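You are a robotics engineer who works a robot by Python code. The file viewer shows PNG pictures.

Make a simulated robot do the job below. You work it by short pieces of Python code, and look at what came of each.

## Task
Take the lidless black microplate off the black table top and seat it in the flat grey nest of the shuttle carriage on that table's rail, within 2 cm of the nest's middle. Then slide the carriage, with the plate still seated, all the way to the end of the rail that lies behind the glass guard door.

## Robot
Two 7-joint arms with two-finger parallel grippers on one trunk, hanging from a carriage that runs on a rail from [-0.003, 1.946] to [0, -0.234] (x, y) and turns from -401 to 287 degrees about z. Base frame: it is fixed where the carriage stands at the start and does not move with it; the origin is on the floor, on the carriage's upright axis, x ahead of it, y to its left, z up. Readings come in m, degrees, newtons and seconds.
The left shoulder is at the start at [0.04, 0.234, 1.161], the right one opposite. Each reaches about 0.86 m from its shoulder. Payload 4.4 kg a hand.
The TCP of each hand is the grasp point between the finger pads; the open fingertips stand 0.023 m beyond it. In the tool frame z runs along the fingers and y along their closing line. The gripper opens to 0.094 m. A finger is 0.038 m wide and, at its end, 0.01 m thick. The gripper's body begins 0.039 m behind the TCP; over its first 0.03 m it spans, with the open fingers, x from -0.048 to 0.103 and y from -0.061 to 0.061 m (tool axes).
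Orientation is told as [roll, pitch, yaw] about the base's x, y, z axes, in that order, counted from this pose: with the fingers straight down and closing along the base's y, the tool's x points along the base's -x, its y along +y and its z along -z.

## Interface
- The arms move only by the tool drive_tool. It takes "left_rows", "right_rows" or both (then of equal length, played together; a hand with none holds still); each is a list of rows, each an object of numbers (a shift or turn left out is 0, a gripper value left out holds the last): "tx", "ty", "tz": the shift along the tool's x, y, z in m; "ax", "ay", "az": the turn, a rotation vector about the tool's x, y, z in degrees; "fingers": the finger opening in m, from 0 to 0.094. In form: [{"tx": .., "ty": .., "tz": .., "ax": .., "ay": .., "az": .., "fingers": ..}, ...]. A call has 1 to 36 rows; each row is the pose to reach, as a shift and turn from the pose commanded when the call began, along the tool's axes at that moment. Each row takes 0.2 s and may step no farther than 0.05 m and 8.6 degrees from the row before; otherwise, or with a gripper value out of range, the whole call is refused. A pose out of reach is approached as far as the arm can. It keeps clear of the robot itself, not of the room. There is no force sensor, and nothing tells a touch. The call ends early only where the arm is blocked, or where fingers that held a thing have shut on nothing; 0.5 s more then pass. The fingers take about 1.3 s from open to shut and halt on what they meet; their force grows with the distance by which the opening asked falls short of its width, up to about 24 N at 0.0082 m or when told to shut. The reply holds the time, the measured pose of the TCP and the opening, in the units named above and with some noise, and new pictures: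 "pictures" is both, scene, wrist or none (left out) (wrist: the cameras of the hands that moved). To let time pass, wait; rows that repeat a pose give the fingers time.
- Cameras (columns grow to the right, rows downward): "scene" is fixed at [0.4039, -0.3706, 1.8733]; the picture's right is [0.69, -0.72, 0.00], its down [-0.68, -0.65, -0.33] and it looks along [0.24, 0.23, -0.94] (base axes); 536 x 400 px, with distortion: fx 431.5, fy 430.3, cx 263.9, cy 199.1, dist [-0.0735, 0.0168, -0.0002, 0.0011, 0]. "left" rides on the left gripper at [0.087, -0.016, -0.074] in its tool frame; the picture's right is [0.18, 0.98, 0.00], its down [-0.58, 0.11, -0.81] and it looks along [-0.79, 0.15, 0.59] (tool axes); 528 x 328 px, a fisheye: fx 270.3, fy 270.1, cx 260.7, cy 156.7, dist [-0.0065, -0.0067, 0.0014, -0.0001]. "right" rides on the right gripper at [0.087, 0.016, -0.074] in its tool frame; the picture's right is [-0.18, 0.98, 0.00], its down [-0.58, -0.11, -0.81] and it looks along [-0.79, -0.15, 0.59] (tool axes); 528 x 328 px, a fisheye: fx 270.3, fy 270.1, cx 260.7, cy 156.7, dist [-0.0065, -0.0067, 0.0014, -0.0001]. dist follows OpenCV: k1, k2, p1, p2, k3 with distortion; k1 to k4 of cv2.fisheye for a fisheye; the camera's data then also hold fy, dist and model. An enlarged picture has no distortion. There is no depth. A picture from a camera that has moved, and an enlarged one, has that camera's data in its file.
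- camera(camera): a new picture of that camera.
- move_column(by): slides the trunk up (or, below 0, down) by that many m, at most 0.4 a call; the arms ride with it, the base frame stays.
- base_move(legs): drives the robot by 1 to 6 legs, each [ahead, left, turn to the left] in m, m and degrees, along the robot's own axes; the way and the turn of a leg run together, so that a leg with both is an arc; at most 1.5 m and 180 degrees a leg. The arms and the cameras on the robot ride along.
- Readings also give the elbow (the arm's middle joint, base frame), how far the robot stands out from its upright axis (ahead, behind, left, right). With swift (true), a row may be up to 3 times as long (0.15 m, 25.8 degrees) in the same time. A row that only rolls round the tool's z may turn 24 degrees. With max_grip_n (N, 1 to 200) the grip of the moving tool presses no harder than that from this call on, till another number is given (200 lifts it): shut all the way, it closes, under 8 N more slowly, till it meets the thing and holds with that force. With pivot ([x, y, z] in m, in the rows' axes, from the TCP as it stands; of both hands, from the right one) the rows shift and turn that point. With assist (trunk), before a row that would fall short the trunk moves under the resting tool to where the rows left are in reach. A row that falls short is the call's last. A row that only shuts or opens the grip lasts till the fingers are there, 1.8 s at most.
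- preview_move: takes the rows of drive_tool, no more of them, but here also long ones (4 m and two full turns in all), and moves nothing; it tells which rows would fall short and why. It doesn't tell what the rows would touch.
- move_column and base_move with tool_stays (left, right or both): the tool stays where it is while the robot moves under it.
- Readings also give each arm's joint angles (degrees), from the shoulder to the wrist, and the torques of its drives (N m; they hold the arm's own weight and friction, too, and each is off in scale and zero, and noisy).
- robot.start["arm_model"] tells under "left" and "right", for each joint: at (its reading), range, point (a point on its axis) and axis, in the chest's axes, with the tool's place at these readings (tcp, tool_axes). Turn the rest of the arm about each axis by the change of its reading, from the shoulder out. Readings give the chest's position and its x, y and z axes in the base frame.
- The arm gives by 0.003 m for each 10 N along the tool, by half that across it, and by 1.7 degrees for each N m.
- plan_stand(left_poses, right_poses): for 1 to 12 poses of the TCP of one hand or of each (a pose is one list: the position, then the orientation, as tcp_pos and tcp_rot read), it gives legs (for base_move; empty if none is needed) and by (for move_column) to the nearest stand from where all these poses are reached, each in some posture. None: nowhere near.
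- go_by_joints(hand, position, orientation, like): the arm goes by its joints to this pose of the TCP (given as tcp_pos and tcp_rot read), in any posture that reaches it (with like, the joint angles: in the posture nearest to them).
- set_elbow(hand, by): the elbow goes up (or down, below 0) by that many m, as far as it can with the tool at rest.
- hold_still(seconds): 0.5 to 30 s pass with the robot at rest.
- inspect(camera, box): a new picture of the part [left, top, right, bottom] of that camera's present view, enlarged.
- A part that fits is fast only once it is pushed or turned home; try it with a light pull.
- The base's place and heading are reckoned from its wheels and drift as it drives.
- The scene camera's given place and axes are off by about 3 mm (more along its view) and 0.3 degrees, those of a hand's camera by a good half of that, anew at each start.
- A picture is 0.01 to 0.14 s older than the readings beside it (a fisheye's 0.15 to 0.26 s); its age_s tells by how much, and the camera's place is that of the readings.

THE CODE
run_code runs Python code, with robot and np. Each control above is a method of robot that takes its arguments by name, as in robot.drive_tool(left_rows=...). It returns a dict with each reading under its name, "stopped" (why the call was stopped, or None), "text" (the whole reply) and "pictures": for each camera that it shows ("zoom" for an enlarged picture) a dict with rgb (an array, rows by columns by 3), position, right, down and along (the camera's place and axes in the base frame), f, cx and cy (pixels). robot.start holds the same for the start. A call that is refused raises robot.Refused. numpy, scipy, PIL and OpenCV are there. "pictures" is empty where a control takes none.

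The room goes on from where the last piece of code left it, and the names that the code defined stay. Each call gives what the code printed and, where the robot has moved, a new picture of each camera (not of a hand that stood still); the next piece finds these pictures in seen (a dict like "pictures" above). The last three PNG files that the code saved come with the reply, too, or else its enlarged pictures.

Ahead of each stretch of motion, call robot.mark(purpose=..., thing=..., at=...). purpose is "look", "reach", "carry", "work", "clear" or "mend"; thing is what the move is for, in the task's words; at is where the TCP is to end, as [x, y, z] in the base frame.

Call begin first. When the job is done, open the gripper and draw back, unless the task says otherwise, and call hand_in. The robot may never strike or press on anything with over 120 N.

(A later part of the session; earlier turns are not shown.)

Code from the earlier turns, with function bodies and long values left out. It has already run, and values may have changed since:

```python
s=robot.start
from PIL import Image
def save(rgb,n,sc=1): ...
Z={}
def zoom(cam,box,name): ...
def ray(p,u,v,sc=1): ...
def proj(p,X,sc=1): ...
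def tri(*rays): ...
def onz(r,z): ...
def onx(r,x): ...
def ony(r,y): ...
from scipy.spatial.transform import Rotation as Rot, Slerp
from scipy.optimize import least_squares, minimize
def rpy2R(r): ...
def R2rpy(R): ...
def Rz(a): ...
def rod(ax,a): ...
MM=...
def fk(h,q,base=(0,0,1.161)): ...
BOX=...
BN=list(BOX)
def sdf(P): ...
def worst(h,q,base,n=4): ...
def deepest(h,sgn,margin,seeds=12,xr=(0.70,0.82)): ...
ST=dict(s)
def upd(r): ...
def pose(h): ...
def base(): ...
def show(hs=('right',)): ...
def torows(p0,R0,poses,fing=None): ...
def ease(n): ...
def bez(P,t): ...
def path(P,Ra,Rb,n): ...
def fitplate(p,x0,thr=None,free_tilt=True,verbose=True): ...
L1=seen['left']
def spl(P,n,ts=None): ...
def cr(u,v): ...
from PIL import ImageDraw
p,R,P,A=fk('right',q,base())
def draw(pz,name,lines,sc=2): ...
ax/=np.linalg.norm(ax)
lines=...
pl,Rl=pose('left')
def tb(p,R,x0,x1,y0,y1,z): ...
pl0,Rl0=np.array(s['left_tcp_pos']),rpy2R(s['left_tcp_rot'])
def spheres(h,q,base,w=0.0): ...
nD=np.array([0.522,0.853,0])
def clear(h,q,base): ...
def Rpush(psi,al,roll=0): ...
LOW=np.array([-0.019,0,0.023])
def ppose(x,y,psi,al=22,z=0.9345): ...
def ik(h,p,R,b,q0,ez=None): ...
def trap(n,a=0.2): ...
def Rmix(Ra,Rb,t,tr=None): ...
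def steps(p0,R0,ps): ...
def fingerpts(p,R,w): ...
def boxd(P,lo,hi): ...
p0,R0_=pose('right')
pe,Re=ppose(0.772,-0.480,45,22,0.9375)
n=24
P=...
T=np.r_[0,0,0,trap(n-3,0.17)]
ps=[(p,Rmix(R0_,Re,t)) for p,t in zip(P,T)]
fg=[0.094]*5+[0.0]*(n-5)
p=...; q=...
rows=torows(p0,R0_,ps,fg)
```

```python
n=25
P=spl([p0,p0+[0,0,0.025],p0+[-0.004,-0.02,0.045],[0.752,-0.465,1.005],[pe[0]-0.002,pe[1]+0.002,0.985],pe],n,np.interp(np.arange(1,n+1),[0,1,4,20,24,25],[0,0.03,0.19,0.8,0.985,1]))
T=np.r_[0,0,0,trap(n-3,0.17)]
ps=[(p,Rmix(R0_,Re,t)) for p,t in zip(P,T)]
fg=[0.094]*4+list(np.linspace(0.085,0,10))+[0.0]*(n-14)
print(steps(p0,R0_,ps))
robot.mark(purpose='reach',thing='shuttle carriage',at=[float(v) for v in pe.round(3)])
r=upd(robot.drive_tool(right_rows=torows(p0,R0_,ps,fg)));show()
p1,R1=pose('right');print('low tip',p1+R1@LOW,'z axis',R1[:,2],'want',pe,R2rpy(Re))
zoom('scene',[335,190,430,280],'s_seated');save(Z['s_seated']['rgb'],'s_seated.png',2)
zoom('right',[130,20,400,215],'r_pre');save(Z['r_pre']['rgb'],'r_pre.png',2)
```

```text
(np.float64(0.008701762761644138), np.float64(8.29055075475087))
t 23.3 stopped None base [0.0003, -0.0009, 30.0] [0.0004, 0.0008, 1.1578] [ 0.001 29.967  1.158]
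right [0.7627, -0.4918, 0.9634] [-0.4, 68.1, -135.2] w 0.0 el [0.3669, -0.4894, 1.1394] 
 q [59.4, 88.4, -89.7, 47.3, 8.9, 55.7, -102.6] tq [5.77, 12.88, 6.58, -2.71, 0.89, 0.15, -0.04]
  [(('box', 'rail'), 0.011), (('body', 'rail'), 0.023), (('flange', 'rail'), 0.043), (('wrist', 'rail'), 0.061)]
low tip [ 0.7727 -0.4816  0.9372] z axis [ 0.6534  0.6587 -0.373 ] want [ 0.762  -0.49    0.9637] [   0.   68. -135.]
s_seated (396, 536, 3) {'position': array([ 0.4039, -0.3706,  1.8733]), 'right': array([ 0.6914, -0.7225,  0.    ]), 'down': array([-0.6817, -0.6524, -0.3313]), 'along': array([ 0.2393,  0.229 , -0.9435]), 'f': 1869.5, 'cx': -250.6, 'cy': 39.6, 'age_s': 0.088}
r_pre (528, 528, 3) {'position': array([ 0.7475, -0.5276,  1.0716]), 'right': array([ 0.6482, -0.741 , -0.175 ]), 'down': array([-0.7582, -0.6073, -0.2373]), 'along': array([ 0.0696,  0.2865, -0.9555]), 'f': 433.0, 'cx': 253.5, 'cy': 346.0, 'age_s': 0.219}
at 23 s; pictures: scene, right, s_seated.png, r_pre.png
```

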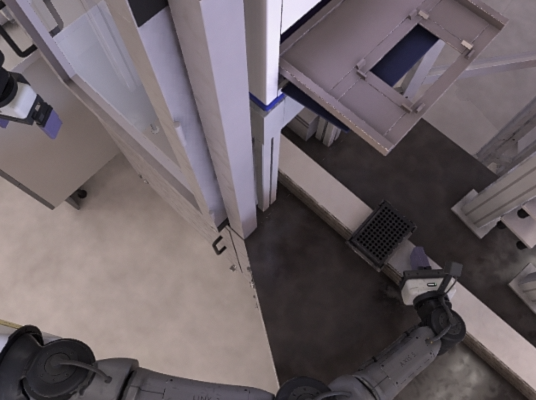

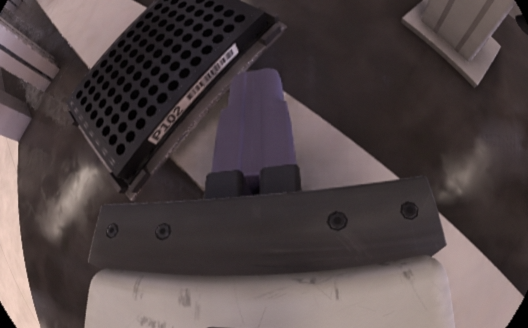

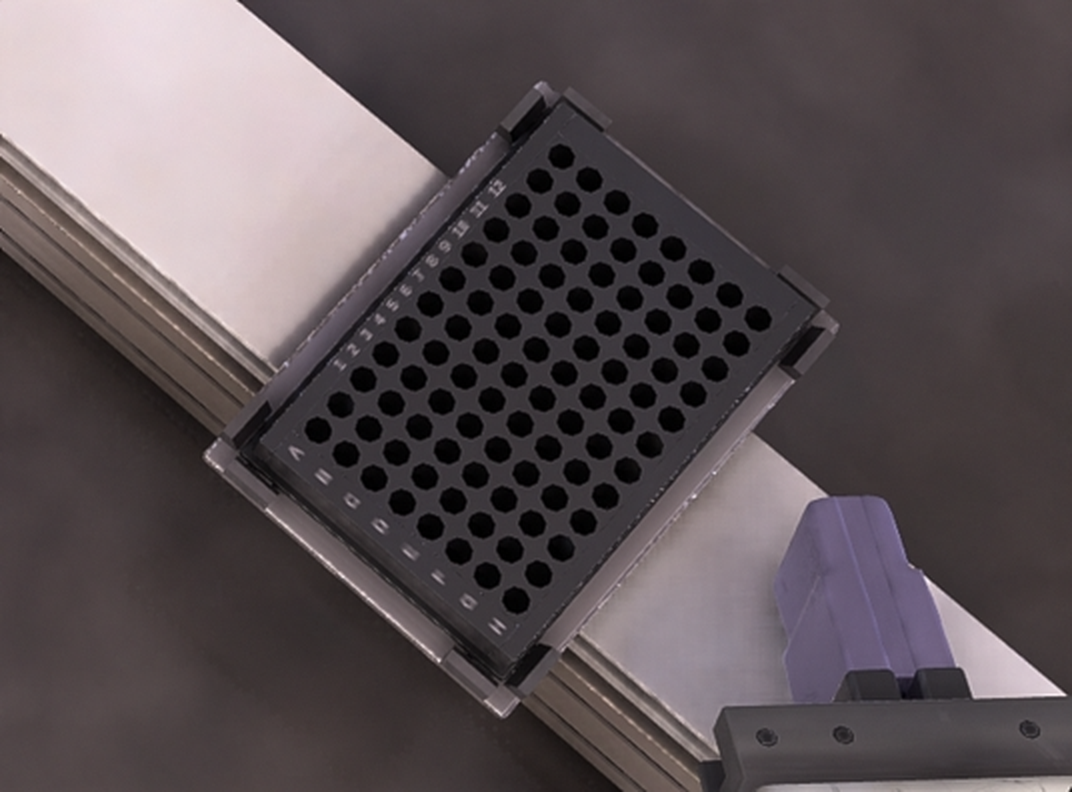

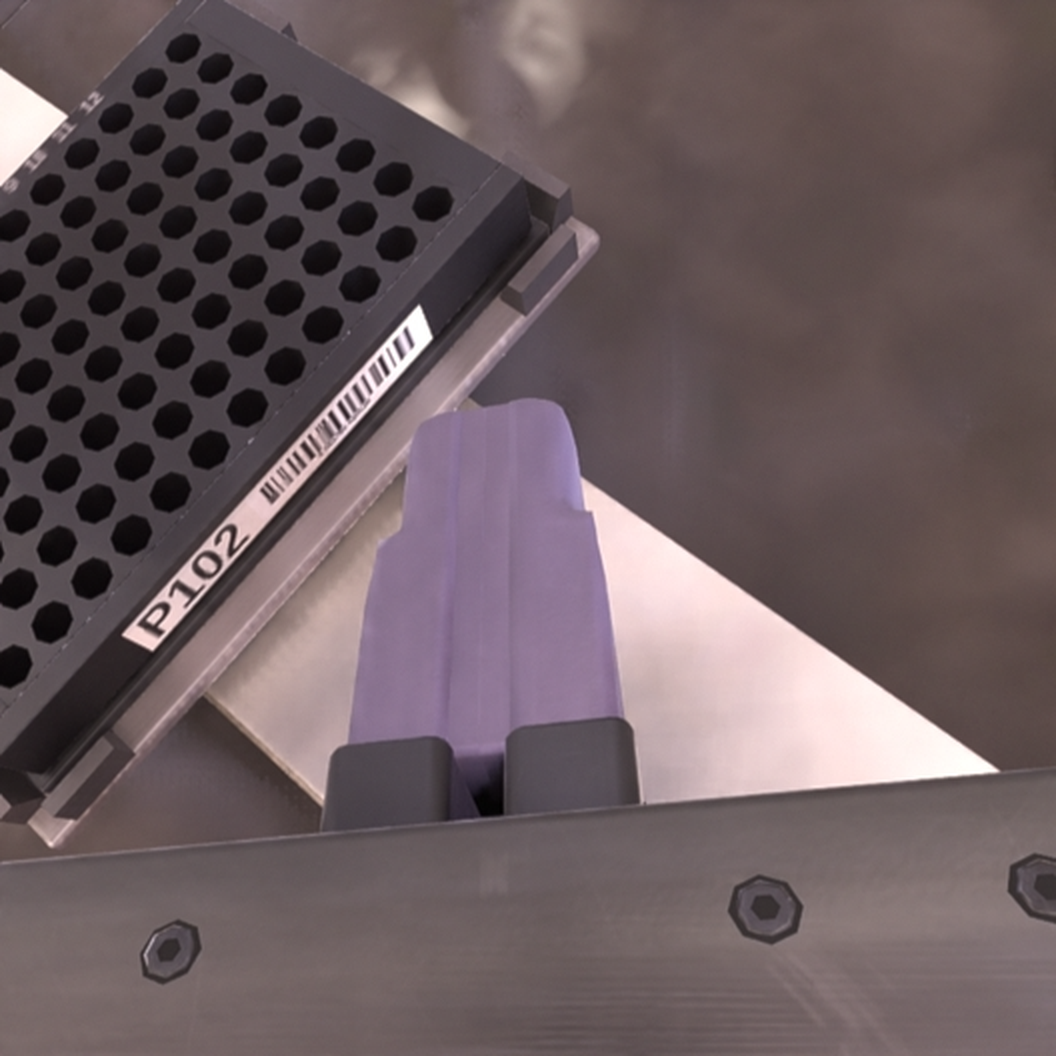

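```python
xs=fitplate(Z['r_pre'],[0.7585,-0.3966,0.957,0,0,0]);xsc=fitplate(Z['s_seated'],[0.7615,-0.393,0.957,0,0,0],free_tilt=False)
robot.mark(purpose='work',thing='shuttle carriage',at=[0.79,0.096,0.961])
CP,CR=pe,Re   # commanded pose
def push(keys,n,a=0.3):
    global CP,CR
    K=np.array(keys,float);ys=K[0,1]+(K[-1,1]-K[0,1])*trap(n,a)
    ps=[ppose(np.interp(y,K[:,1],K[:,0]),y,np.interp(y,K[:,1],K[:,2]),22,np.interp(y,K[:,1],K[:,3])) for y in ys]
    r=upd(robot.drive_tool(right_rows=torows(CP,CR,ps)));CP,CR=ps[-1];show()
    p1,R1=pose('right');print('low tip',p1+R1@LOW,'z axis',R1[:,2],'err',p1-CP)
push([(0.772,-0.48,45,0.9375),(0.774,-0.465,46,0.9355),(0.78,-0.36,52,0.9355)],8)
zoom('right',[130,0,400,215],'r_p1');save(Z['r_p1']['rgb'],'r_p1.png',2)
zoom('scene',[305,165,400,255],'s_p1');save(Z['s_p1']['rgb'],'s_p1.png',2)
```

```text
n 66 rms 0.06 [ 0.7598 -0.399   0.959   0.5827  0.356   0.2887]
n 93 rms 0.1 [ 0.7604 -0.3924  0.9588  0.     -0.      0.4887]
t 25.3 stopped None base [0.0003, -0.0009, 30.0] [0.0003, 0.0007, 1.1578] [ 0.001 29.967  1.158]
right [0.7707, -0.3724, 0.9614] [0.0, 68.0, -127.9] w 0.0 el [0.3734, -0.4847, 1.1384] 
 q [61.3, 87.9, -85.3, 64.9, 0.5, 43.4, -99.3] tq [7.78, 10.71, 8.14, -0.37, 0.86, 0.22, -0.01]
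  [(('box', 'rail'), 0.009), (('body', 'rail'), 0.021), (('flange', 'rail'), 0.035), (('wrist', 'rail'), 0.046)]
low tip [ 0.7794 -0.3612  0.9352] z axis [ 0.5696  0.7316 -0.3746] err [-0.0006 -0.0012 -0.0003]
r_p1 (528, 528, 3) {'position': array([ 0.7613, -0.4095,  1.0701]), 'right': array([ 0.7326, -0.6592, -0.1697]), 'down': array([-0.6797, -0.6948, -0.2352]), 'along': array([ 0.037 ,  0.2876, -0.957 ]), 'f': 417.0, 'cx': 253.4, 'cy': 367.8, 'age_s': 0.209}
s_p1 (396, 536, 3) {'position': array([ 0.4039, -0.3706,  1.8733]), 'right': array([ 0.6914, -0.7225,  0.    ]), 'down': array([-0.6817, -0.6524, -0.3313]), 'along': array([ 0.2393,  0.229 , -0.9435]), 'f': 1876.6, 'cx': -119.7, 'cy': 149.7, 'age_s': 0.11}
at 25 s; pictures: scene, right, r_p1.png, s_p1.png
```

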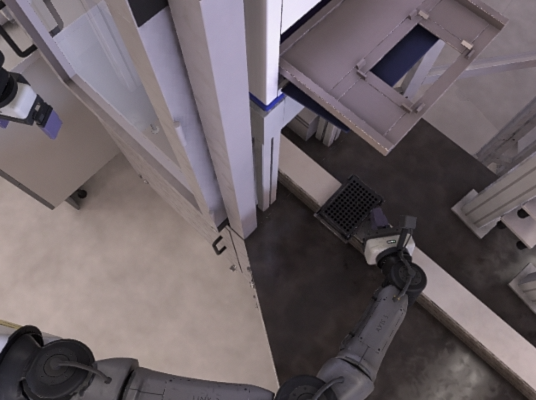

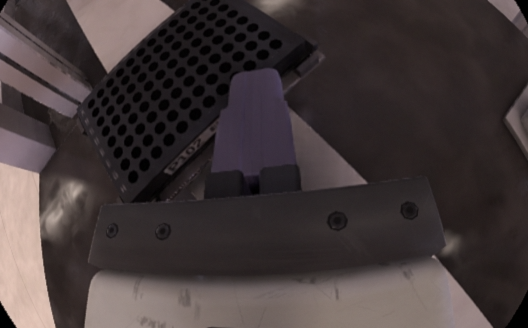

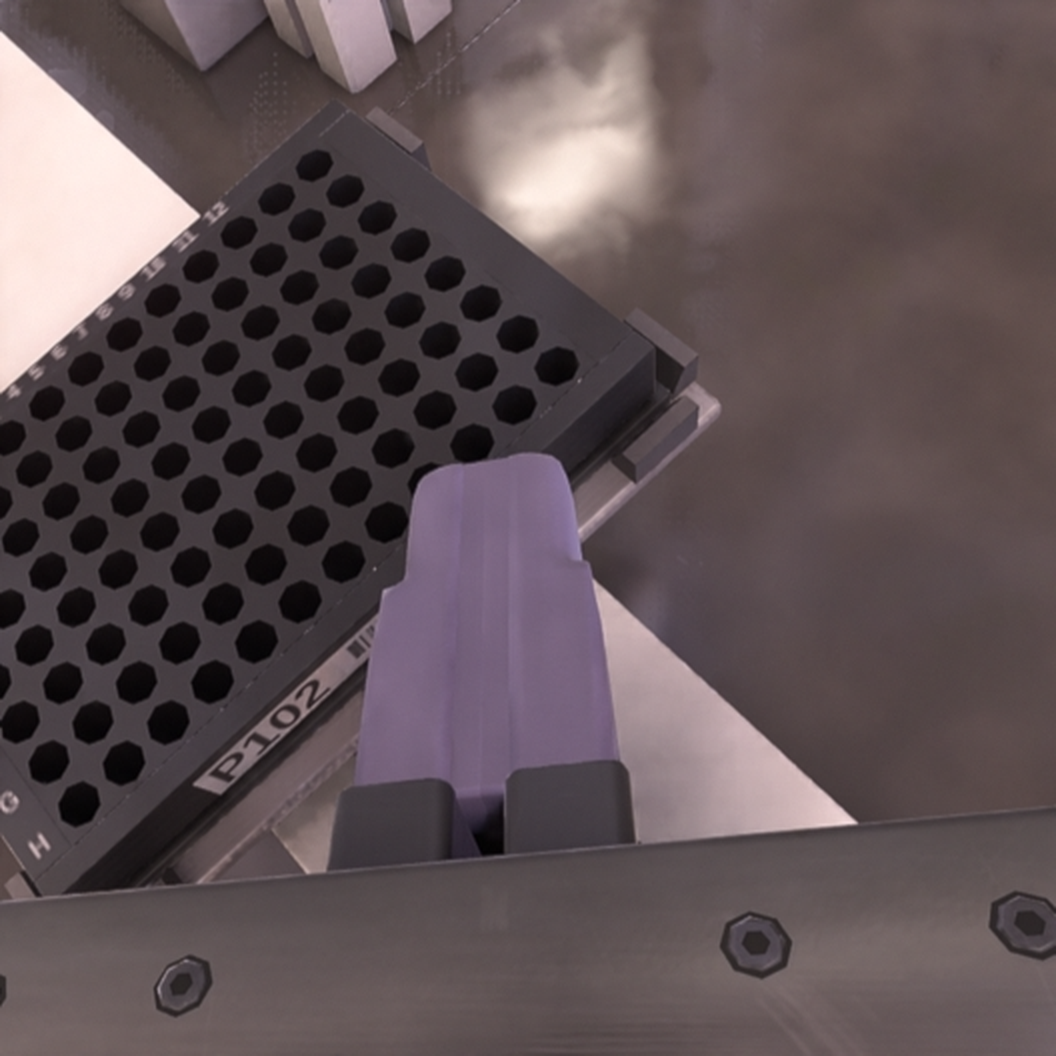

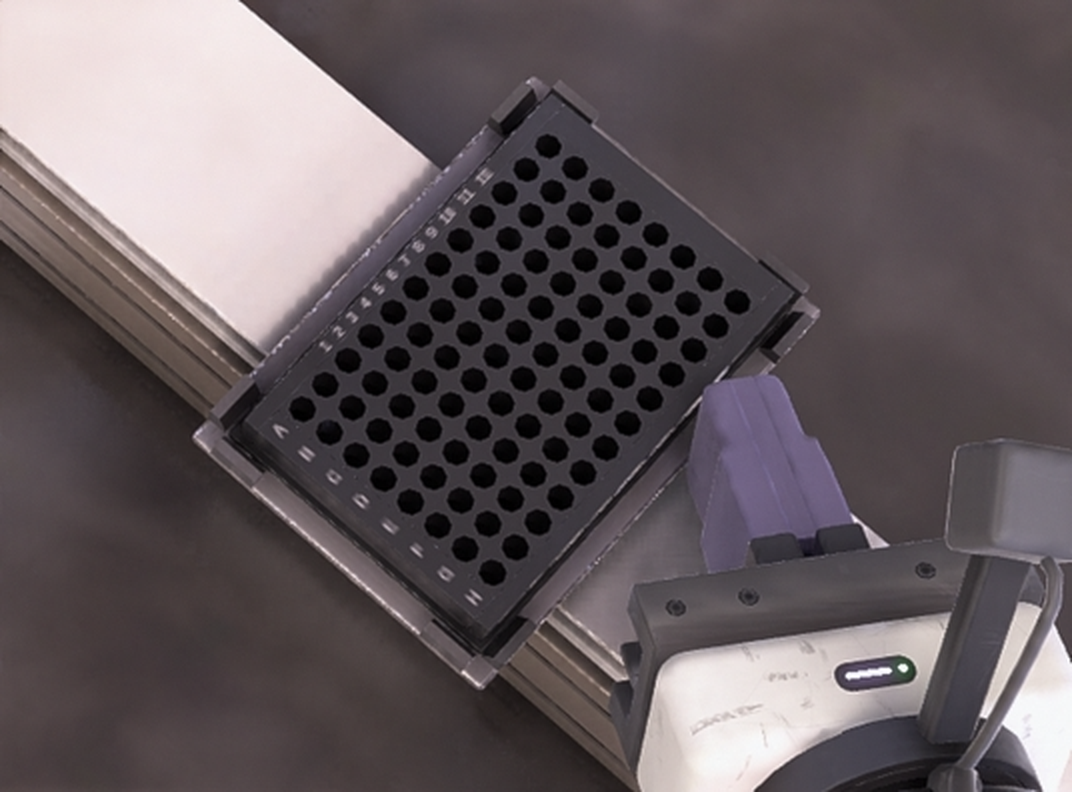

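```python
c=onz(ray(Z['r_p1'],558,367,2),0.959)-[0.0495,-0.0315,0];print(c)
xs=fitplate(Z['r_p1'],[*c,0.5,0.3,0.3]);p1,R1=pose('right');print('plate - tip',xs[1]-(p1+R1@LOW)[1])
print('leg2',[onz(ray(Z['r_p1'],*q,2),0.865) for q in [(355,93),(203,72)]])
push([(0.78,-0.36,52,0.9355),(0.79,-0.13,80,0.9355)],12,0.25)
zoom('right',[100,0,440,215],'r_p2');save(Z['r_p2']['rgb'],'r_p2.png',2)
zoom('scene',[200,70,400,270],'s_p2');save(Z['s_p2']['rgb'],'s_p2.png',2)
```

```text
[ 0.761  -0.3066  0.959 ]
n 82 rms 0.06 [ 0.7611 -0.3061  0.9584  0.0696  0.118   0.3881]
plate - tip 0.055054047653333105
leg2 [array([ 0.879 , -0.1496,  0.865 ]), array([ 0.8514, -0.0961,  0.865 ])]
t 28.0 stopped None base [0.0003, -0.0009, 30.0] [-0.0007, 0.001, 1.1573] [ 0.001 29.967  1.157]
right [0.7864, -0.1436, 0.9623] [-0.7, 68.1, -100.6] w 0.0 el [0.4606, -0.3906, 1.1051] 
 q [71.5, 67.6, -86.1, 61.8, -16.3, 53.5, -92.5] tq [15.1, 5.57, 8.54, 1.0, 0.97, -0.06, 0.02]
  [(('box', 'rail'), 0.008), (('body', 'rail'), 0.021), (('flange', 'rail'), 0.033), (('wrist', 'rail'), 0.034)]
low tip [ 0.7887 -0.1295  0.9361] z axis [ 0.1587  0.9142 -0.373 ] err [-0.0011  0.0004  0.0006]
r_p2 (528, 528, 3) {'position': array([ 0.7965, -0.1826,  1.0697]), 'right': array([ 0.9556, -0.2372, -0.1751]), 'down': array([-0.275 , -0.9312, -0.2392]), 'along': array([-0.1063,  0.2768, -0.955 ]), 'f': 306.8, 'cx': 243.2, 'cy': 348.2, 'age_s': 0.217}
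s_p2 (396, 536, 3) {'position': array([ 0.4039, -0.3706,  1.8733]), 'right': array([ 0.6914, -0.7225,  0.    ]), 'down': array([-0.6817, -0.6524, -0.3313]), 'along': array([ 0.2393,  0.229 , -0.9435]), 'f': 841.6, 'cx': 196.4, 'cy': 255.7, 'age_s': 0.085}
at 28 s; pictures: scene, right, r_p2.png, s_p2.png
```

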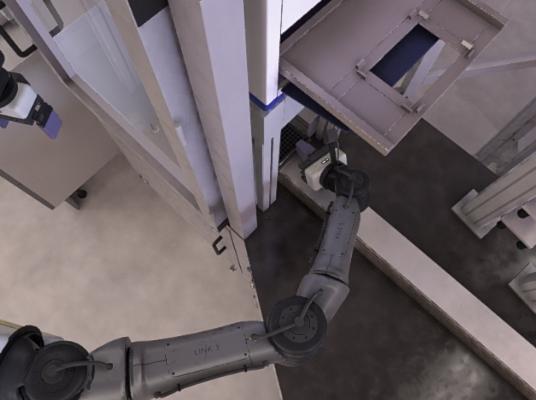

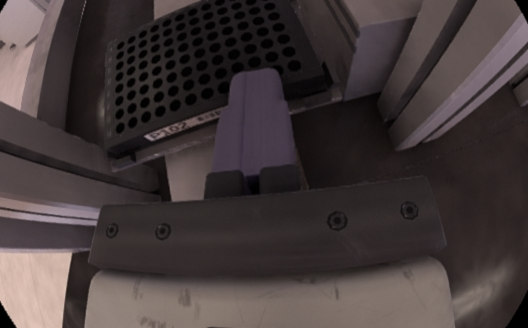

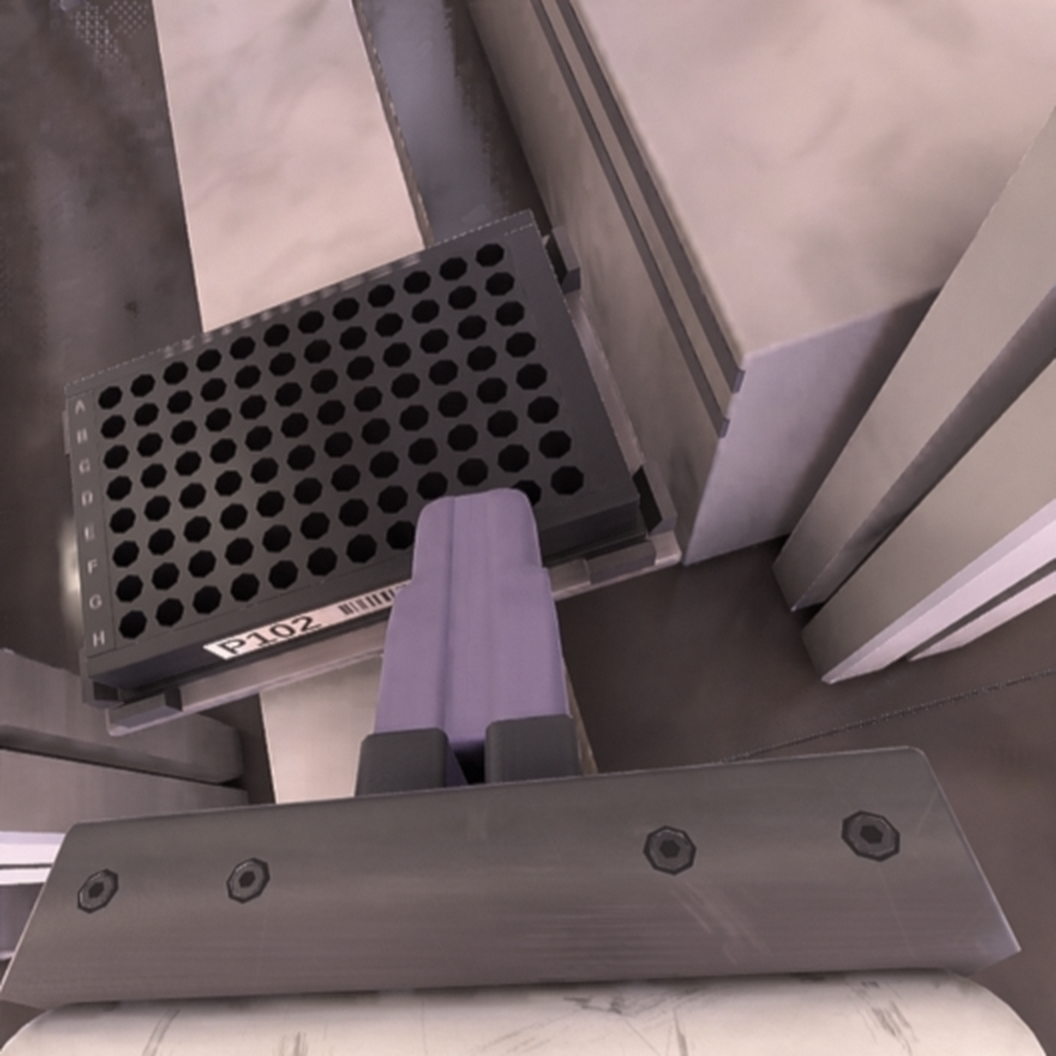

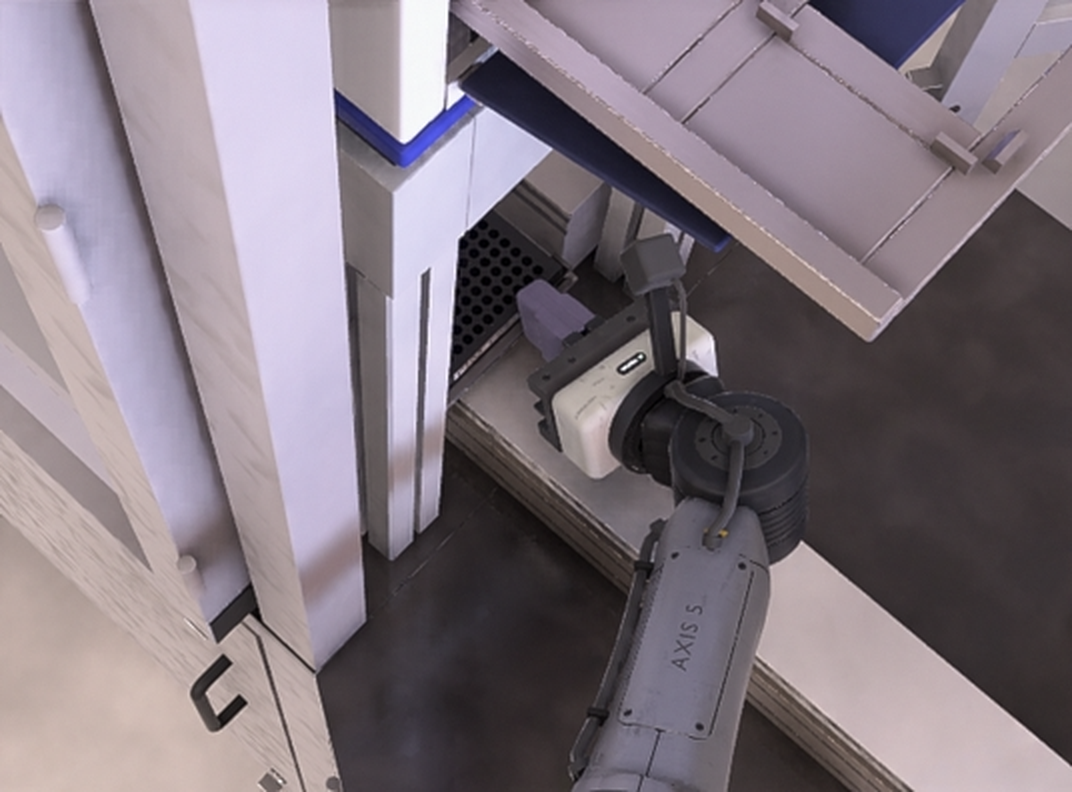

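```python
p=Z['r_p2']
c=onz(ray(p,567,480,2),0.959)-[0.0495,-0.0315,0]
xs=fitplate(p,[*c,0.1,0.1,0.3]);p1,R1=pose('right');print('plate - tip',xs[1]-(p1+R1@LOW)[1])
a=onz(ray(p,685,565,2),0.865);print('box foot',a,'top',ony(ray(p,744,362,2),a[1]),onx(ray(p,744,362,2),a[0]),onx(ray(p,575,0,2),a[0]))
print('leg2',[onz(ray(p,*q,2),0.865) for q in [(828,684),(773,567)]],'leg1',[onz(ray(p,*q,2),0.865) for q in [(240,735),(248,795)]])
for z in(0.929,0.931,0.933):print('rail',z,[onz(ray(p,*q,2),z)[:2] for q in [(152,0),(203,330),(352,0),(422,247)]])
BOX['beam']=([0.85,-0.097,0.86],[1.05,0.33,0.99])
BL=np.array([b[0] for b in BOX.values()]);BH=np.array([b[1] for b in BOX.values()])
for b in [(-0.232,70,1.05),(-0.232,78,1.05)]:
  print(b);q2=np.array([90,110,-95,95,-30,40,-60.])
  for x,y,psi in [(0.79,-0.13,80),(0.787,-0.05,85),(0.785,0,87),(0.785,0.05,89),(0.785,0.08,90),(0.783,0.1,93),(0.78,0.11,96),(0.775,0.12,100),(0.77,0.13,104)]:
    q2,e=ik('right',*ppose(x,y,psi),b,q2,b[2]-0.005);P=fk('right',q2,b)[2];print(x,y,psi,q2.round(0),round(e,4),'el',P[3].round(3),'wr',P[5].round(3),[w for w in worst('right',q2,b,12) if w[0][1]!='rail'][:3])
```

```text
n 92 rms 0.09 [ 0.7611 -0.0797  0.958   0.1473  0.1536  0.681 ]
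plate - tip 0.049851877833275035
box foot [ 0.8522 -0.0972  0.865 ] top [ 0.8518 -0.0972  0.9579] [ 0.8522 -0.0966  0.9571] [0.8522 0.0285 0.9547]
leg2 [array([ 0.8807, -0.1504,  0.865 ]), array([ 0.879 , -0.1072,  0.865 ])] leg1 [array([ 0.6809, -0.111 ,  0.865 ]), array([ 0.6809, -0.1339,  0.865 ])]
rail 0.929 [array([0.721 , 0.1678]), array([ 0.7226, -0.001 ]), array([0.7956, 0.1199]), array([ 0.7954, -0.0006])]
rail 0.931 [array([0.722 , 0.1628]), array([ 0.7236, -0.0036]), array([0.7956, 0.1156]), array([ 0.7955, -0.0032])]
rail 0.933 [array([0.7231, 0.1579]), array([ 0.7247, -0.0062]), array([0.7956, 0.1113]), array([ 0.7955, -0.0057])]
(-0.232, 70, 1.05)
0.79 -0.13 80 [ 91. 114. -95.  93. -34.  35. -64.] 0.0 el [ 0.523 -0.514  1.045] wr [ 0.762 -0.292  1.021] [(('body', 'leg2'), 0.057), (('body', 'leg1'), 0.061), (('cam', 'leg2'), 0.064)]
0.787 -0.05 85 [ 92. 105. -96.  89. -34.  34. -63.] 0.0 el [ 0.56  -0.461  1.045] wr [ 0.773 -0.214  1.021] [(('body', 'beam'), 0.024), (('body', 'leg2'), 0.05), (('cam', 'leg2'), 0.054)]
0.785 0 87 [ 93.  98. -97.  86. -35.  33. -62.] 0.0 el [ 0.579 -0.424  1.045] wr [ 0.776 -0.164  1.021] [(('body', 'beam'), 0.023), (('flange', 'beam'), 0.035), (('box', 'beam'), 0.043)]
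0.785 0.05 89 [  96.   91. -101.   82.  -34.   33.  -62.] 0.0 el [ 0.594 -0.381  1.047] wr [ 0.782 -0.114  1.021] [(('body', 'beam'), 0.021), (('wrist', 'beam'), 0.022), (('flange', 'beam'), 0.028)]
0.785 0.08 90 [ 88.  87. -92.  78. -34.  33. -62.] 0.0 el [ 0.601 -0.354  1.047] wr [ 0.785 -0.084  1.021] [(('wrist', 'beam'), 0.016), (('body', 'beam'), 0.02), (('flange', 'beam'), 0.025)]
0.783 0.1 93 [ 87.  83. -91.  74. -32.  36. -65.] 0.0 el [ 0.605 -0.332  1.045] wr [ 0.792 -0.064  1.021] [(('wrist', 'beam'), 0.01), (('body', 'beam'), 0.016), (('flange', 'beam'), 0.021)]
0.78 0.11 96 [ 87.  81. -92.  71. -29.  39. -68.] 0.0 el [ 0.607 -0.318  1.045] wr [ 0.797 -0.053  1.021] [(('wrist', 'beam'), 0.005), (('body', 'beam'), 0.013), (('flange', 'beam'), 0.018)]
0.775 0.12 100 [ 88.  79. -92.  68. -26.  44. -72.] 0.0 el [ 0.609 -0.303  1.045] wr [ 0.804 -0.042  1.021] [(('wrist', 'beam'), -0.0), (('body', 'beam'), 0.01), (('flange', 'beam'), 0.014)]
0.77 0.13 104 [ 88.  77. -93.  64. -24.  48. -75.] 0.0 el [ 0.609 -0.287  1.045] wr [ 0.81  -0.029  1.021] [(('wrist', 'beam'), -0.005), (('fore', 'leg1'), 0.006), (('body', 'beam'), 0.008)]
(-0.232, 78, 1.05)
0.79 -0.13 80 [ 91. 126. -95.  93. -32.  38. -67.] 0.0 el [ 0.51  -0.5    1.045] wr [ 0.762 -0.292  1.021] [(('body', 'leg2'), 0.057), (('body', 'leg1'), 0.061), (('cam', 'leg2'), 0.064)]
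0.787 -0.05 85 [ 91. 117. -95.  91. -33.  36. -65.] 0.0 el [ 0.549 -0.451  1.045] wr [ 0.773 -0.214  1.021] [(('body', 'beam'), 0.024), (('body', 'leg2'), 0.05), (('cam', 'leg2'), 0.054)]
0.785 0 87 [ 91. 111. -95.  89. -34.  35. -64.] 0.0 el [ 0.57  -0.417  1.045] wr [ 0.776 -0.164  1.021] [(('body', 'beam'), 0.023), (('flange', 'beam'), 0.035), (('box', 'beam'), 0.043)]
0.785 0.05 89 [ 92. 104. -96.  85. -34.  34. -63.] 0.0 el [ 0.588 -0.377  1.045] wr [ 0.782 -0.114  1.021] [(('body', 'beam'), 0.021), (('wrist', 'beam'), 0.022), (('flange', 'beam'), 0.028)]
0.785 0.08 90 [ 92. 100. -97.  82. -34.  34. -63.] 0.0 el [ 0.597 -0.351  1.045] wr [ 0.785 -0.084  1.021] [(('wrist', 'beam'), 0.016), (('body', 'beam'), 0.02), (('flange', 'beam'), 0.025)]
0.783 0.1 93 [ 94.  96. -98.  78. -32.  36. -66.] 0.0 el [ 0.603 -0.33   1.045] wr [ 0.792 -0.064  1.021] [(('wrist', 'beam'), 0.01), (('body', 'beam'), 0.016), (('flange', 'beam'), 0.021)]
0.78 0.11 96 [ 95.  94. -99.  76. -29.  40. -69.] 0.0 el [ 0.606 -0.317  1.045] wr [ 0.797 -0.053  1.021] [(('wrist', 'beam'), 0.005), (('body', 'beam'), 0.013), (('flange', 'beam'), 0.018)]
0.775 0.12 100 [  98.   92. -102.   73.  -27.   44.  -72.] 0.0 el [ 0.608 -0.303  1.046] wr [ 0.804 -0.042  1.021] [(('wrist', 'beam'), -0.0), (('body', 'beam'), 0.01), (('flange', 'beam'), 0.014)]
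0.77 0.13 104 [  96.   90. -101.   70.  -24.   48.  -76.] 0.0 el [ 0.61  -0.287  1.047] wr [ 0.81  -0.029  1.021] [(('wrist', 'beam'), -0.005), (('fore', 'leg1'), 0.007), (('body', 'beam'), 0.008)]
at 28 s; pictures: none, as the robot has not moved
```

```python
BOX['beam']=([0.85,-0.097,0.86],[1.05,0.33,0.96]);BOX['leg1']=([0.634,-0.151,0.86],[0.681,-0.103,1.33]);BOX['rail']=([0.72,-1.2,0.86],[0.80,0.47,0.931])
BL=np.array([b[0] for b in BOX.values()]);BH=np.array([b[1] for b in BOX.values()])
hd=np.radians(77);dy=-0.230
r=upd(robot.base_move(legs=[[0,0,47],[float(dy*np.sin(hd)),float(dy*np.cos(hd)),0]],tool_stays='right'));print(r['text']);show()
if not r['stopped']:
    r=upd(robot.move_column(by=-0.11,tool_stays='right'));show(('right','left'))
p1,R1=pose('right');print('low tip',p1+R1@LOW,'err',p1-CP)
```

```text
time_s: 42.4
left_tcp_pos: [0.1081, 0.205, 1.1845]
left_tcp_rot: [0.0, -0.1, 76.4]
left_width: 0.0943
left_joint angles: [94.8, 12.6, -64.7, 97.9, 98.9, -115.3, 88.3]
left_joint torques: [20.23, -2.54, 8.56, -1.67, 0.17, 0.06, 0.13]
left_elbow: [-0.1851, 0.2362, 1.2068]
right_tcp_pos: [0.7856, -0.1437, 0.9625]
right_tcp_rot: [-0.4, 68.3, -100.3]
right_width: 0.0
right_joint angles: [63.9, 116.4, -104.4, 89.6, 30.1, 35.2, -124.0]
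right_joint torques: [-2.18, 10.69, 8.16, -1.89, 0.44, 0.56, 0.01]
right_elbow: [0.5475, -0.4531, 1.2152]
trunk travel left (down, up): [-0.296, 0.474]
robot x, y, heading: [0.0008, -0.2301, 76.4]
stands out: [0.502, 0.171, 0.358, 0.813]
chest position: [0.0, -0.2299, 1.1592]
chest axes: [[0.232, 0.9727, 0.0002], [-0.9727, 0.232, -0.0004], [-0.0004, -0.0001, 1.0]]
t 42.4 stopped None base [0.0008, -0.2301, 76.4] [0.0, -0.2299, 1.1592] [-0.23  76.585  1.159]
right [0.7856, -0.1437, 0.9625] [-0.4, 68.3, -100.3] w 0.0 el [0.5475, -0.4531, 1.2152] 
 q [63.9, 116.4, -104.4, 89.6, 30.1, 35.2, -124.0] tq [-2.18, 10.69, 8.16, -1.89, 0.44, 0.56, 0.01]
  [(('box', 'rail'), 0.009), (('body', 'rail'), 0.022), (('flange', 'rail'), 0.034), (('wrist', 'rail'), 0.036)]
t 44.6 stopped None base [0.0008, -0.2301, 76.4] [0.0, -0.2305, 1.0503] [-0.23  76.585  1.05 ]
right [0.7851, -0.1451, 0.9631] [-0.5, 68.2, -100.4] w 0.0 el [0.5219, -0.4622, 1.1704] 
 q [50.6, 124.6, -85.7, 93.8, 24.6, 36.0, -109.7] tq [-1.7, 13.77, 7.61, -3.12, 0.63, 0.23, 0.01]
  [(('box', 'rail'), 0.009), (('body', 'rail'), 0.021), (('flange', 'rail'), 0.034), (('wrist', 'rail'), 0.035)]
left [0.1074, 0.206, 1.0738] [0.0, 0.0, 76.4] w 0.0943 el [-0.1848, 0.2343, 1.0964] 
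 q [94.6, 12.7, -64.7, 98.1, 98.8, -115.3, 88.3] tq [19.97, -2.39, 8.81, -1.3, 0.01, 0.08, 0.12]
  [(('body', 'door'), 0.359), (('wrist', 'door'), 0.359), (('flange', 'door'), 0.368), (('box', 'door'), 0.371)]
low tip [ 0.7875 -0.131   0.9369] err [-0.0024 -0.0011  0.0014]
at 45 s; pictures: scene, left
```

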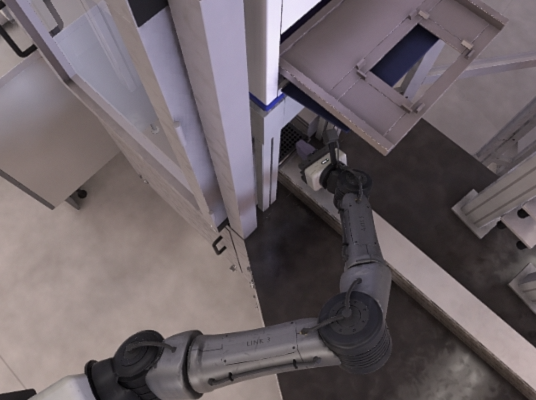

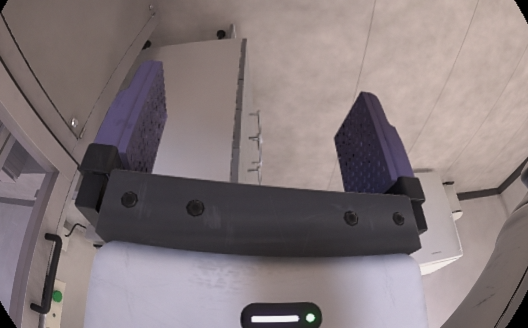

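```python
L2=seen['left'];S2=seen['scene']
zoom('left',[0,130,130,328],'l2_a');zoom('left',[60,0,330,200],'l2_b');zoom('scene',[0,0,110,110],'s2_a')
for n in ['l2_a','l2_b','s2_a']: save(Z[n]['rgb'],n+'.png',2)
```

```text
l2_a (528, 528, 3) {'position': array([0.1016, 0.1179, 1.1494]), 'right': array([-0.9987,  0.0513, -0.0004]), 'down': array([0.03  , 0.5891, 0.8074]), 'along': array([ 0.0416,  0.8065, -0.5899]), 'f': 229.9, 'cx': 492.8, 'cy': 34.8, 'age_s': 0.174}
l2_b (528, 528, 3) {'position': array([0.1016, 0.1179, 1.1494]), 'right': array([-0.9987,  0.0513, -0.0004]), 'down': array([0.03  , 0.5891, 0.8074]), 'along': array([ 0.0416,  0.8065, -0.5899]), 'f': 375.5, 'cx': 415.6, 'cy': 388.2, 'age_s': 0.174}
s2_a (396, 536, 3) {'position': array([ 0.4039, -0.3706,  1.8733]), 'right': array([ 0.6914, -0.7225,  0.    ]), 'down': array([-0.6817, -0.6524, -0.3313]), 'along': array([ 0.2393,  0.229 , -0.9435]), 'f': 1450.5, 'cx': 967.3, 'cy': 699.9, 'age_s': 0.078}
at 45 s; pictures: l2_a.png, l2_b.png, s2_a.png
```

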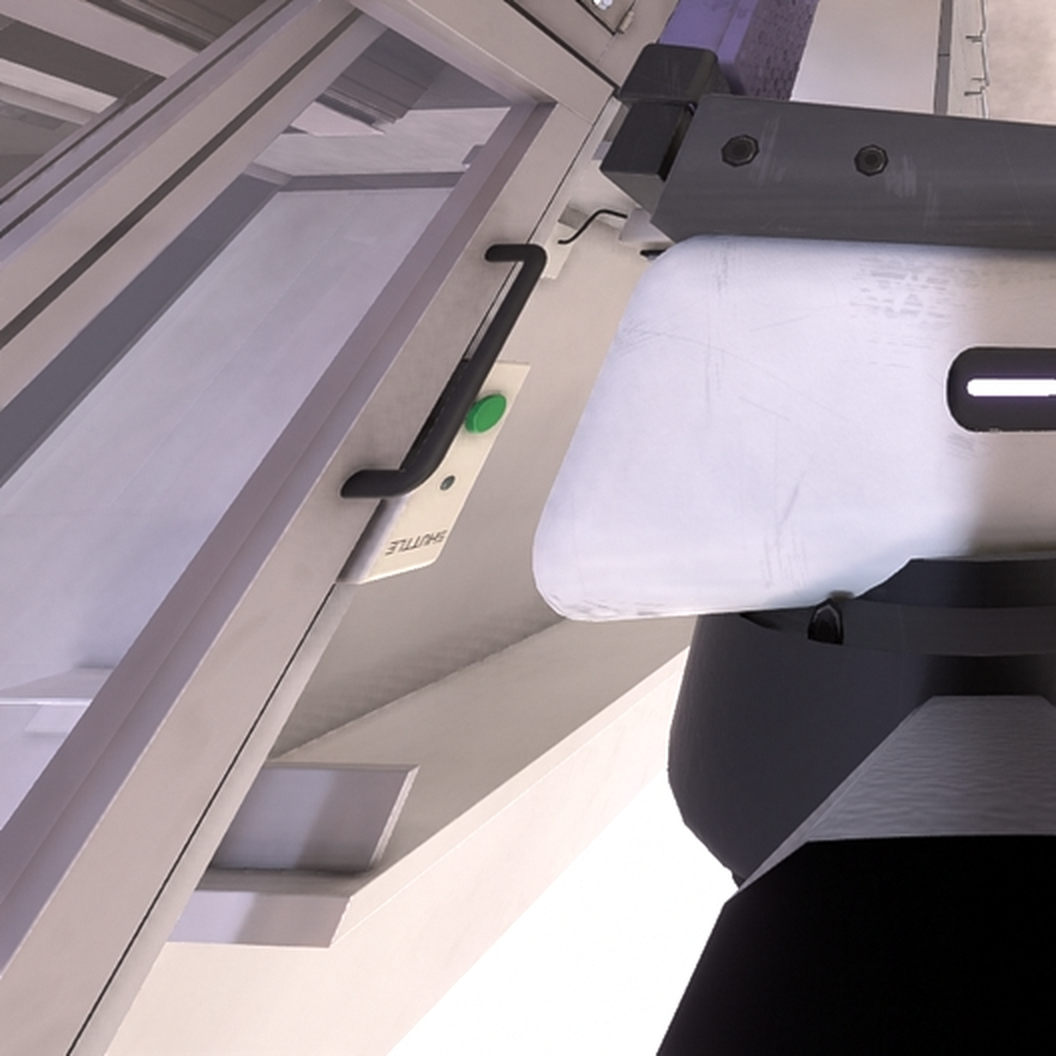

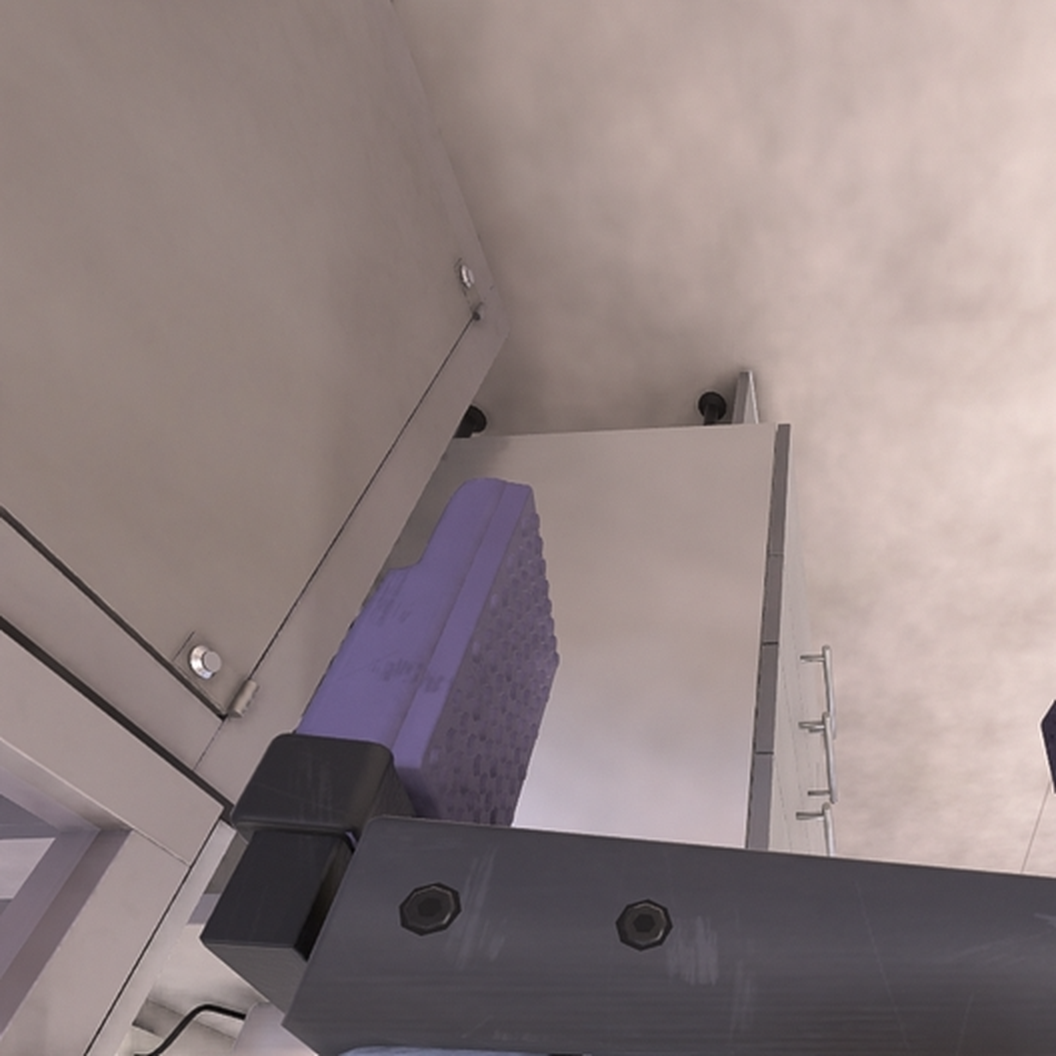

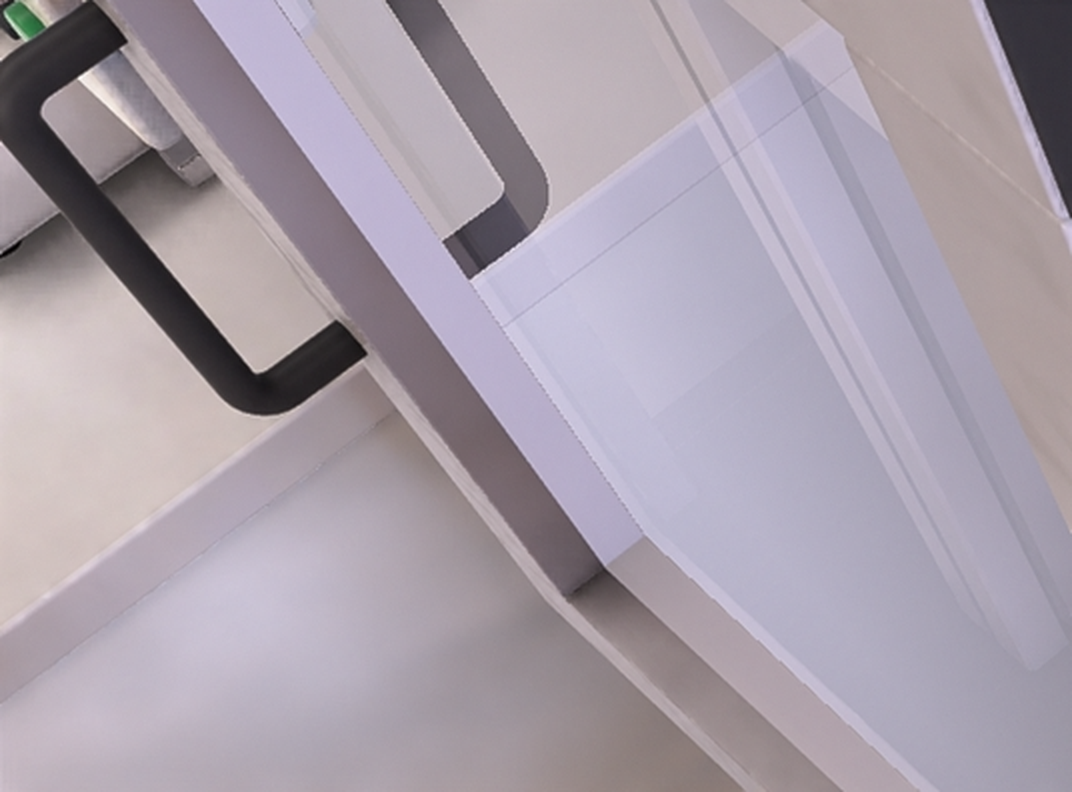

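```python
print('button',tri(ray(Z['l2_a'],488,413,2),ray(Z['s_handle'],18,22,2)))
print('handle low root',tri(ray(Z['l2_a'],492,253,2),ray(Z['s_handle'],420,410,2),ray(Z['l1_end'],940,876,2),ray(Z['l_end3'],690,657,2)))
print('door corner',tri(ray(Z['l2_b'],222,806,2),ray(Z['l1_end'],888,373,2),ray(Z['l_end3'],330,291,2)))
print('rail end',tri(ray(Z['l2_a'],386,133,2),ray(Z['l1_end'],408,808,2)),onz(ray(Z['l1_end'],408,808,2),0.93),onz(ray(Z['l1_end'],306,873,2),0.93))
for x in (0.50,0.52,0.55): print('panel',x,[onx(ray(Z['l2_a'],*q,2),x) for q in [(529,364),(435,563),(360,583),(337,580),(490,362)]])
print('post edge',[onx(ray(Z['l2_a'],*q,2),0.55) for q in [(360,586),(103,1055),(590,165)]])
print('post inner',[ony(ray(Z['l_end2'],*q,2),0.495) for q in [(590,123),(858,438)]],ony(ray(Z['l1_end'],683,497,2),0.495))
# bench edge: lines along x seen from the scene and left cameras
def lineyz(*rs):
    A=[];b=[]
    for o,d in rs: n=np.array([d[2],-d[1]]);n/=np.linalg.norm(n);A.append(n);b.append(n@o[1:])
    x=np.linalg.lstsq(np.array(A),np.array(b),rcond=None)[0];return x,np.array(A)@x-b
print('bench top edge',lineyz(ray(Z['s2_a'],0,630,2),ray(Z['s2_a'],365,360,2),ray(Z['l1_cart'],704,695,2),ray(Z['l1_cart'],352,884,2),ray(Z['l_end3'],527,464,2),ray(Z['l2_b'],205,924,2)))
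zb=lineyz(ray(Z['s2_a'],0,630,2),ray(Z['l1_cart'],704,695,2),ray(Z['l2_b'],205,924,2))[0][1]
print('bench corners',onz(ray(Z['l1_cart'],704,695,2),zb),onz(ray(Z['l1_cart'],730,1055,2),zb),onz(ray(Z['l_end2'],367,753,2),zb),onz(ray(Z['l1_end'],537,897,2),zb))
print('bench post',[onz(ray(Z['l_end2'],*q,2),zb) for q in [(385,757),(490,702),(578,712)]])
print('bench plate',[onz(ray(Z['l1_cart'],*q,2),zb) for q in [(535,855),(638,807)]])
print('bench thing',[onz(ray(Z['s2_a'],*q,2),zb) for q in [(195,187),(0,255),(155,150)]],[onz(ray(Z['l_end3'],*q,2),zb) for q in [(695,545),(833,477),(1050,410)]])
print('upstand',[onz(ray(Z['l_end2'],*q,2),zb) for q in [(620,750),(1000,793)]])
print('cabinet',tri(ray(Z['l2_b'],790,425,2),ray(Z['s_cart'],289,708,2),ray(Z['l1_cart'],358,535,2)))
print('pink',[onz(ray(Z['l1_end'],*q,2),0) for q in [(548,706),(450,850)]])
save(L1['rgb'],'L1.png',2.5);save(L2['rgb'],'L2.png',2.5)
zoom('left',[0,125,75,205],'l2_c');save(Z['l2_c']['rgb'],'l2_c.png',2)
```

```text
button (array([0.5054, 0.5452, 1.1582]), array([0.007, 0.007]))
handle low root (array([0.5197, 0.4851, 1.0493]), array([0.0012, 0.0072, 0.0018, 0.0048]))
door corner (array([0.5212, 0.5049, 0.8732]), array([0.0017, 0.0014, 0.0024]))
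rail end (array([0.7175, 0.492 , 0.9307]), array([0.0003, 0.0003])) [0.7183 0.4924 0.93  ] [0.7736 0.4922 0.93  ]
panel 0.5 [array([0.5   , 0.546 , 1.1216]), array([0.5   , 0.5495, 1.236 ]), array([0.5   , 0.5049, 1.2358]), array([0.5   , 0.4902, 1.2315]), array([0.5   , 0.5117, 1.1225])]
panel 0.52 [array([0.52  , 0.5674, 1.1202]), array([0.52  , 0.5711, 1.2403]), array([0.52  , 0.5243, 1.2402]), array([0.52  , 0.5089, 1.2356]), array([0.52  , 0.5315, 1.1211])]
panel 0.55 [array([0.55  , 0.5997, 1.1182]), array([0.55  , 0.6036, 1.2468]), array([0.55  , 0.5534, 1.2467]), array([0.55  , 0.5369, 1.2418]), array([0.55  , 0.5612, 1.1191])]
post edge [array([0.55  , 0.5546, 1.2483]), array([0.55  , 0.5543, 1.402 ]), array([0.55  , 0.5543, 0.9406])]
post inner [array([0.5918, 0.495 , 0.8729]), array([0.5919, 0.495 , 0.9696])] [0.5908 0.495  0.8785]
bench top edge (array([0.648 , 0.8848]), array([ 0.0021,  0.0035, -0.0033, -0.0045, -0.0017,  0.004 ]))
bench corners [0.14   0.6339 0.8916] [0.1433 1.7922 0.8916] [0.802  0.6336 0.8916] [0.7818 0.6118 0.8916]
bench post [array([0.8029, 0.641 , 0.8916]), array([0.7714, 0.6464, 0.8916]), array([0.771 , 0.6774, 0.8916])]
bench plate [array([0.2719, 0.7422, 0.8916]), array([0.1886, 0.7416, 0.8916])]
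bench thing [array([0.5377, 0.77  , 0.8916]), array([0.461 , 0.7993, 0.8916]), array([0.5374, 0.7984, 0.8916])] [array([0.5828, 0.7541, 0.8916]), array([0.5441, 0.7593, 0.8916]), array([0.5046, 0.7936, 0.8916])]
upstand [array([0.7861, 0.7096, 0.8916]), array([0.7845, 0.853 , 0.8916])]
cabinet (array([0.1854, 0.6425, 0.1871]), array([0.0013, 0.0023, 0.0029]))
pink [array([1.5644, 1.4017, 0.    ]), array([1.8826, 1.5256, 0.    ])]
l2_c (528, 528, 3) {'position': array([0.1016, 0.1179, 1.1494]), 'right': array([-0.9987,  0.0513, -0.0004]), 'down': array([0.03  , 0.5891, 0.8074]), 'along': array([ 0.0416,  0.8065, -0.5899]), 'f': 776.0, 'cx': 1168.9, 'cy': 225.8, 'age_s': 0.174}
at 45 s; pictures: L1.png, L2.png, l2_c.png
```

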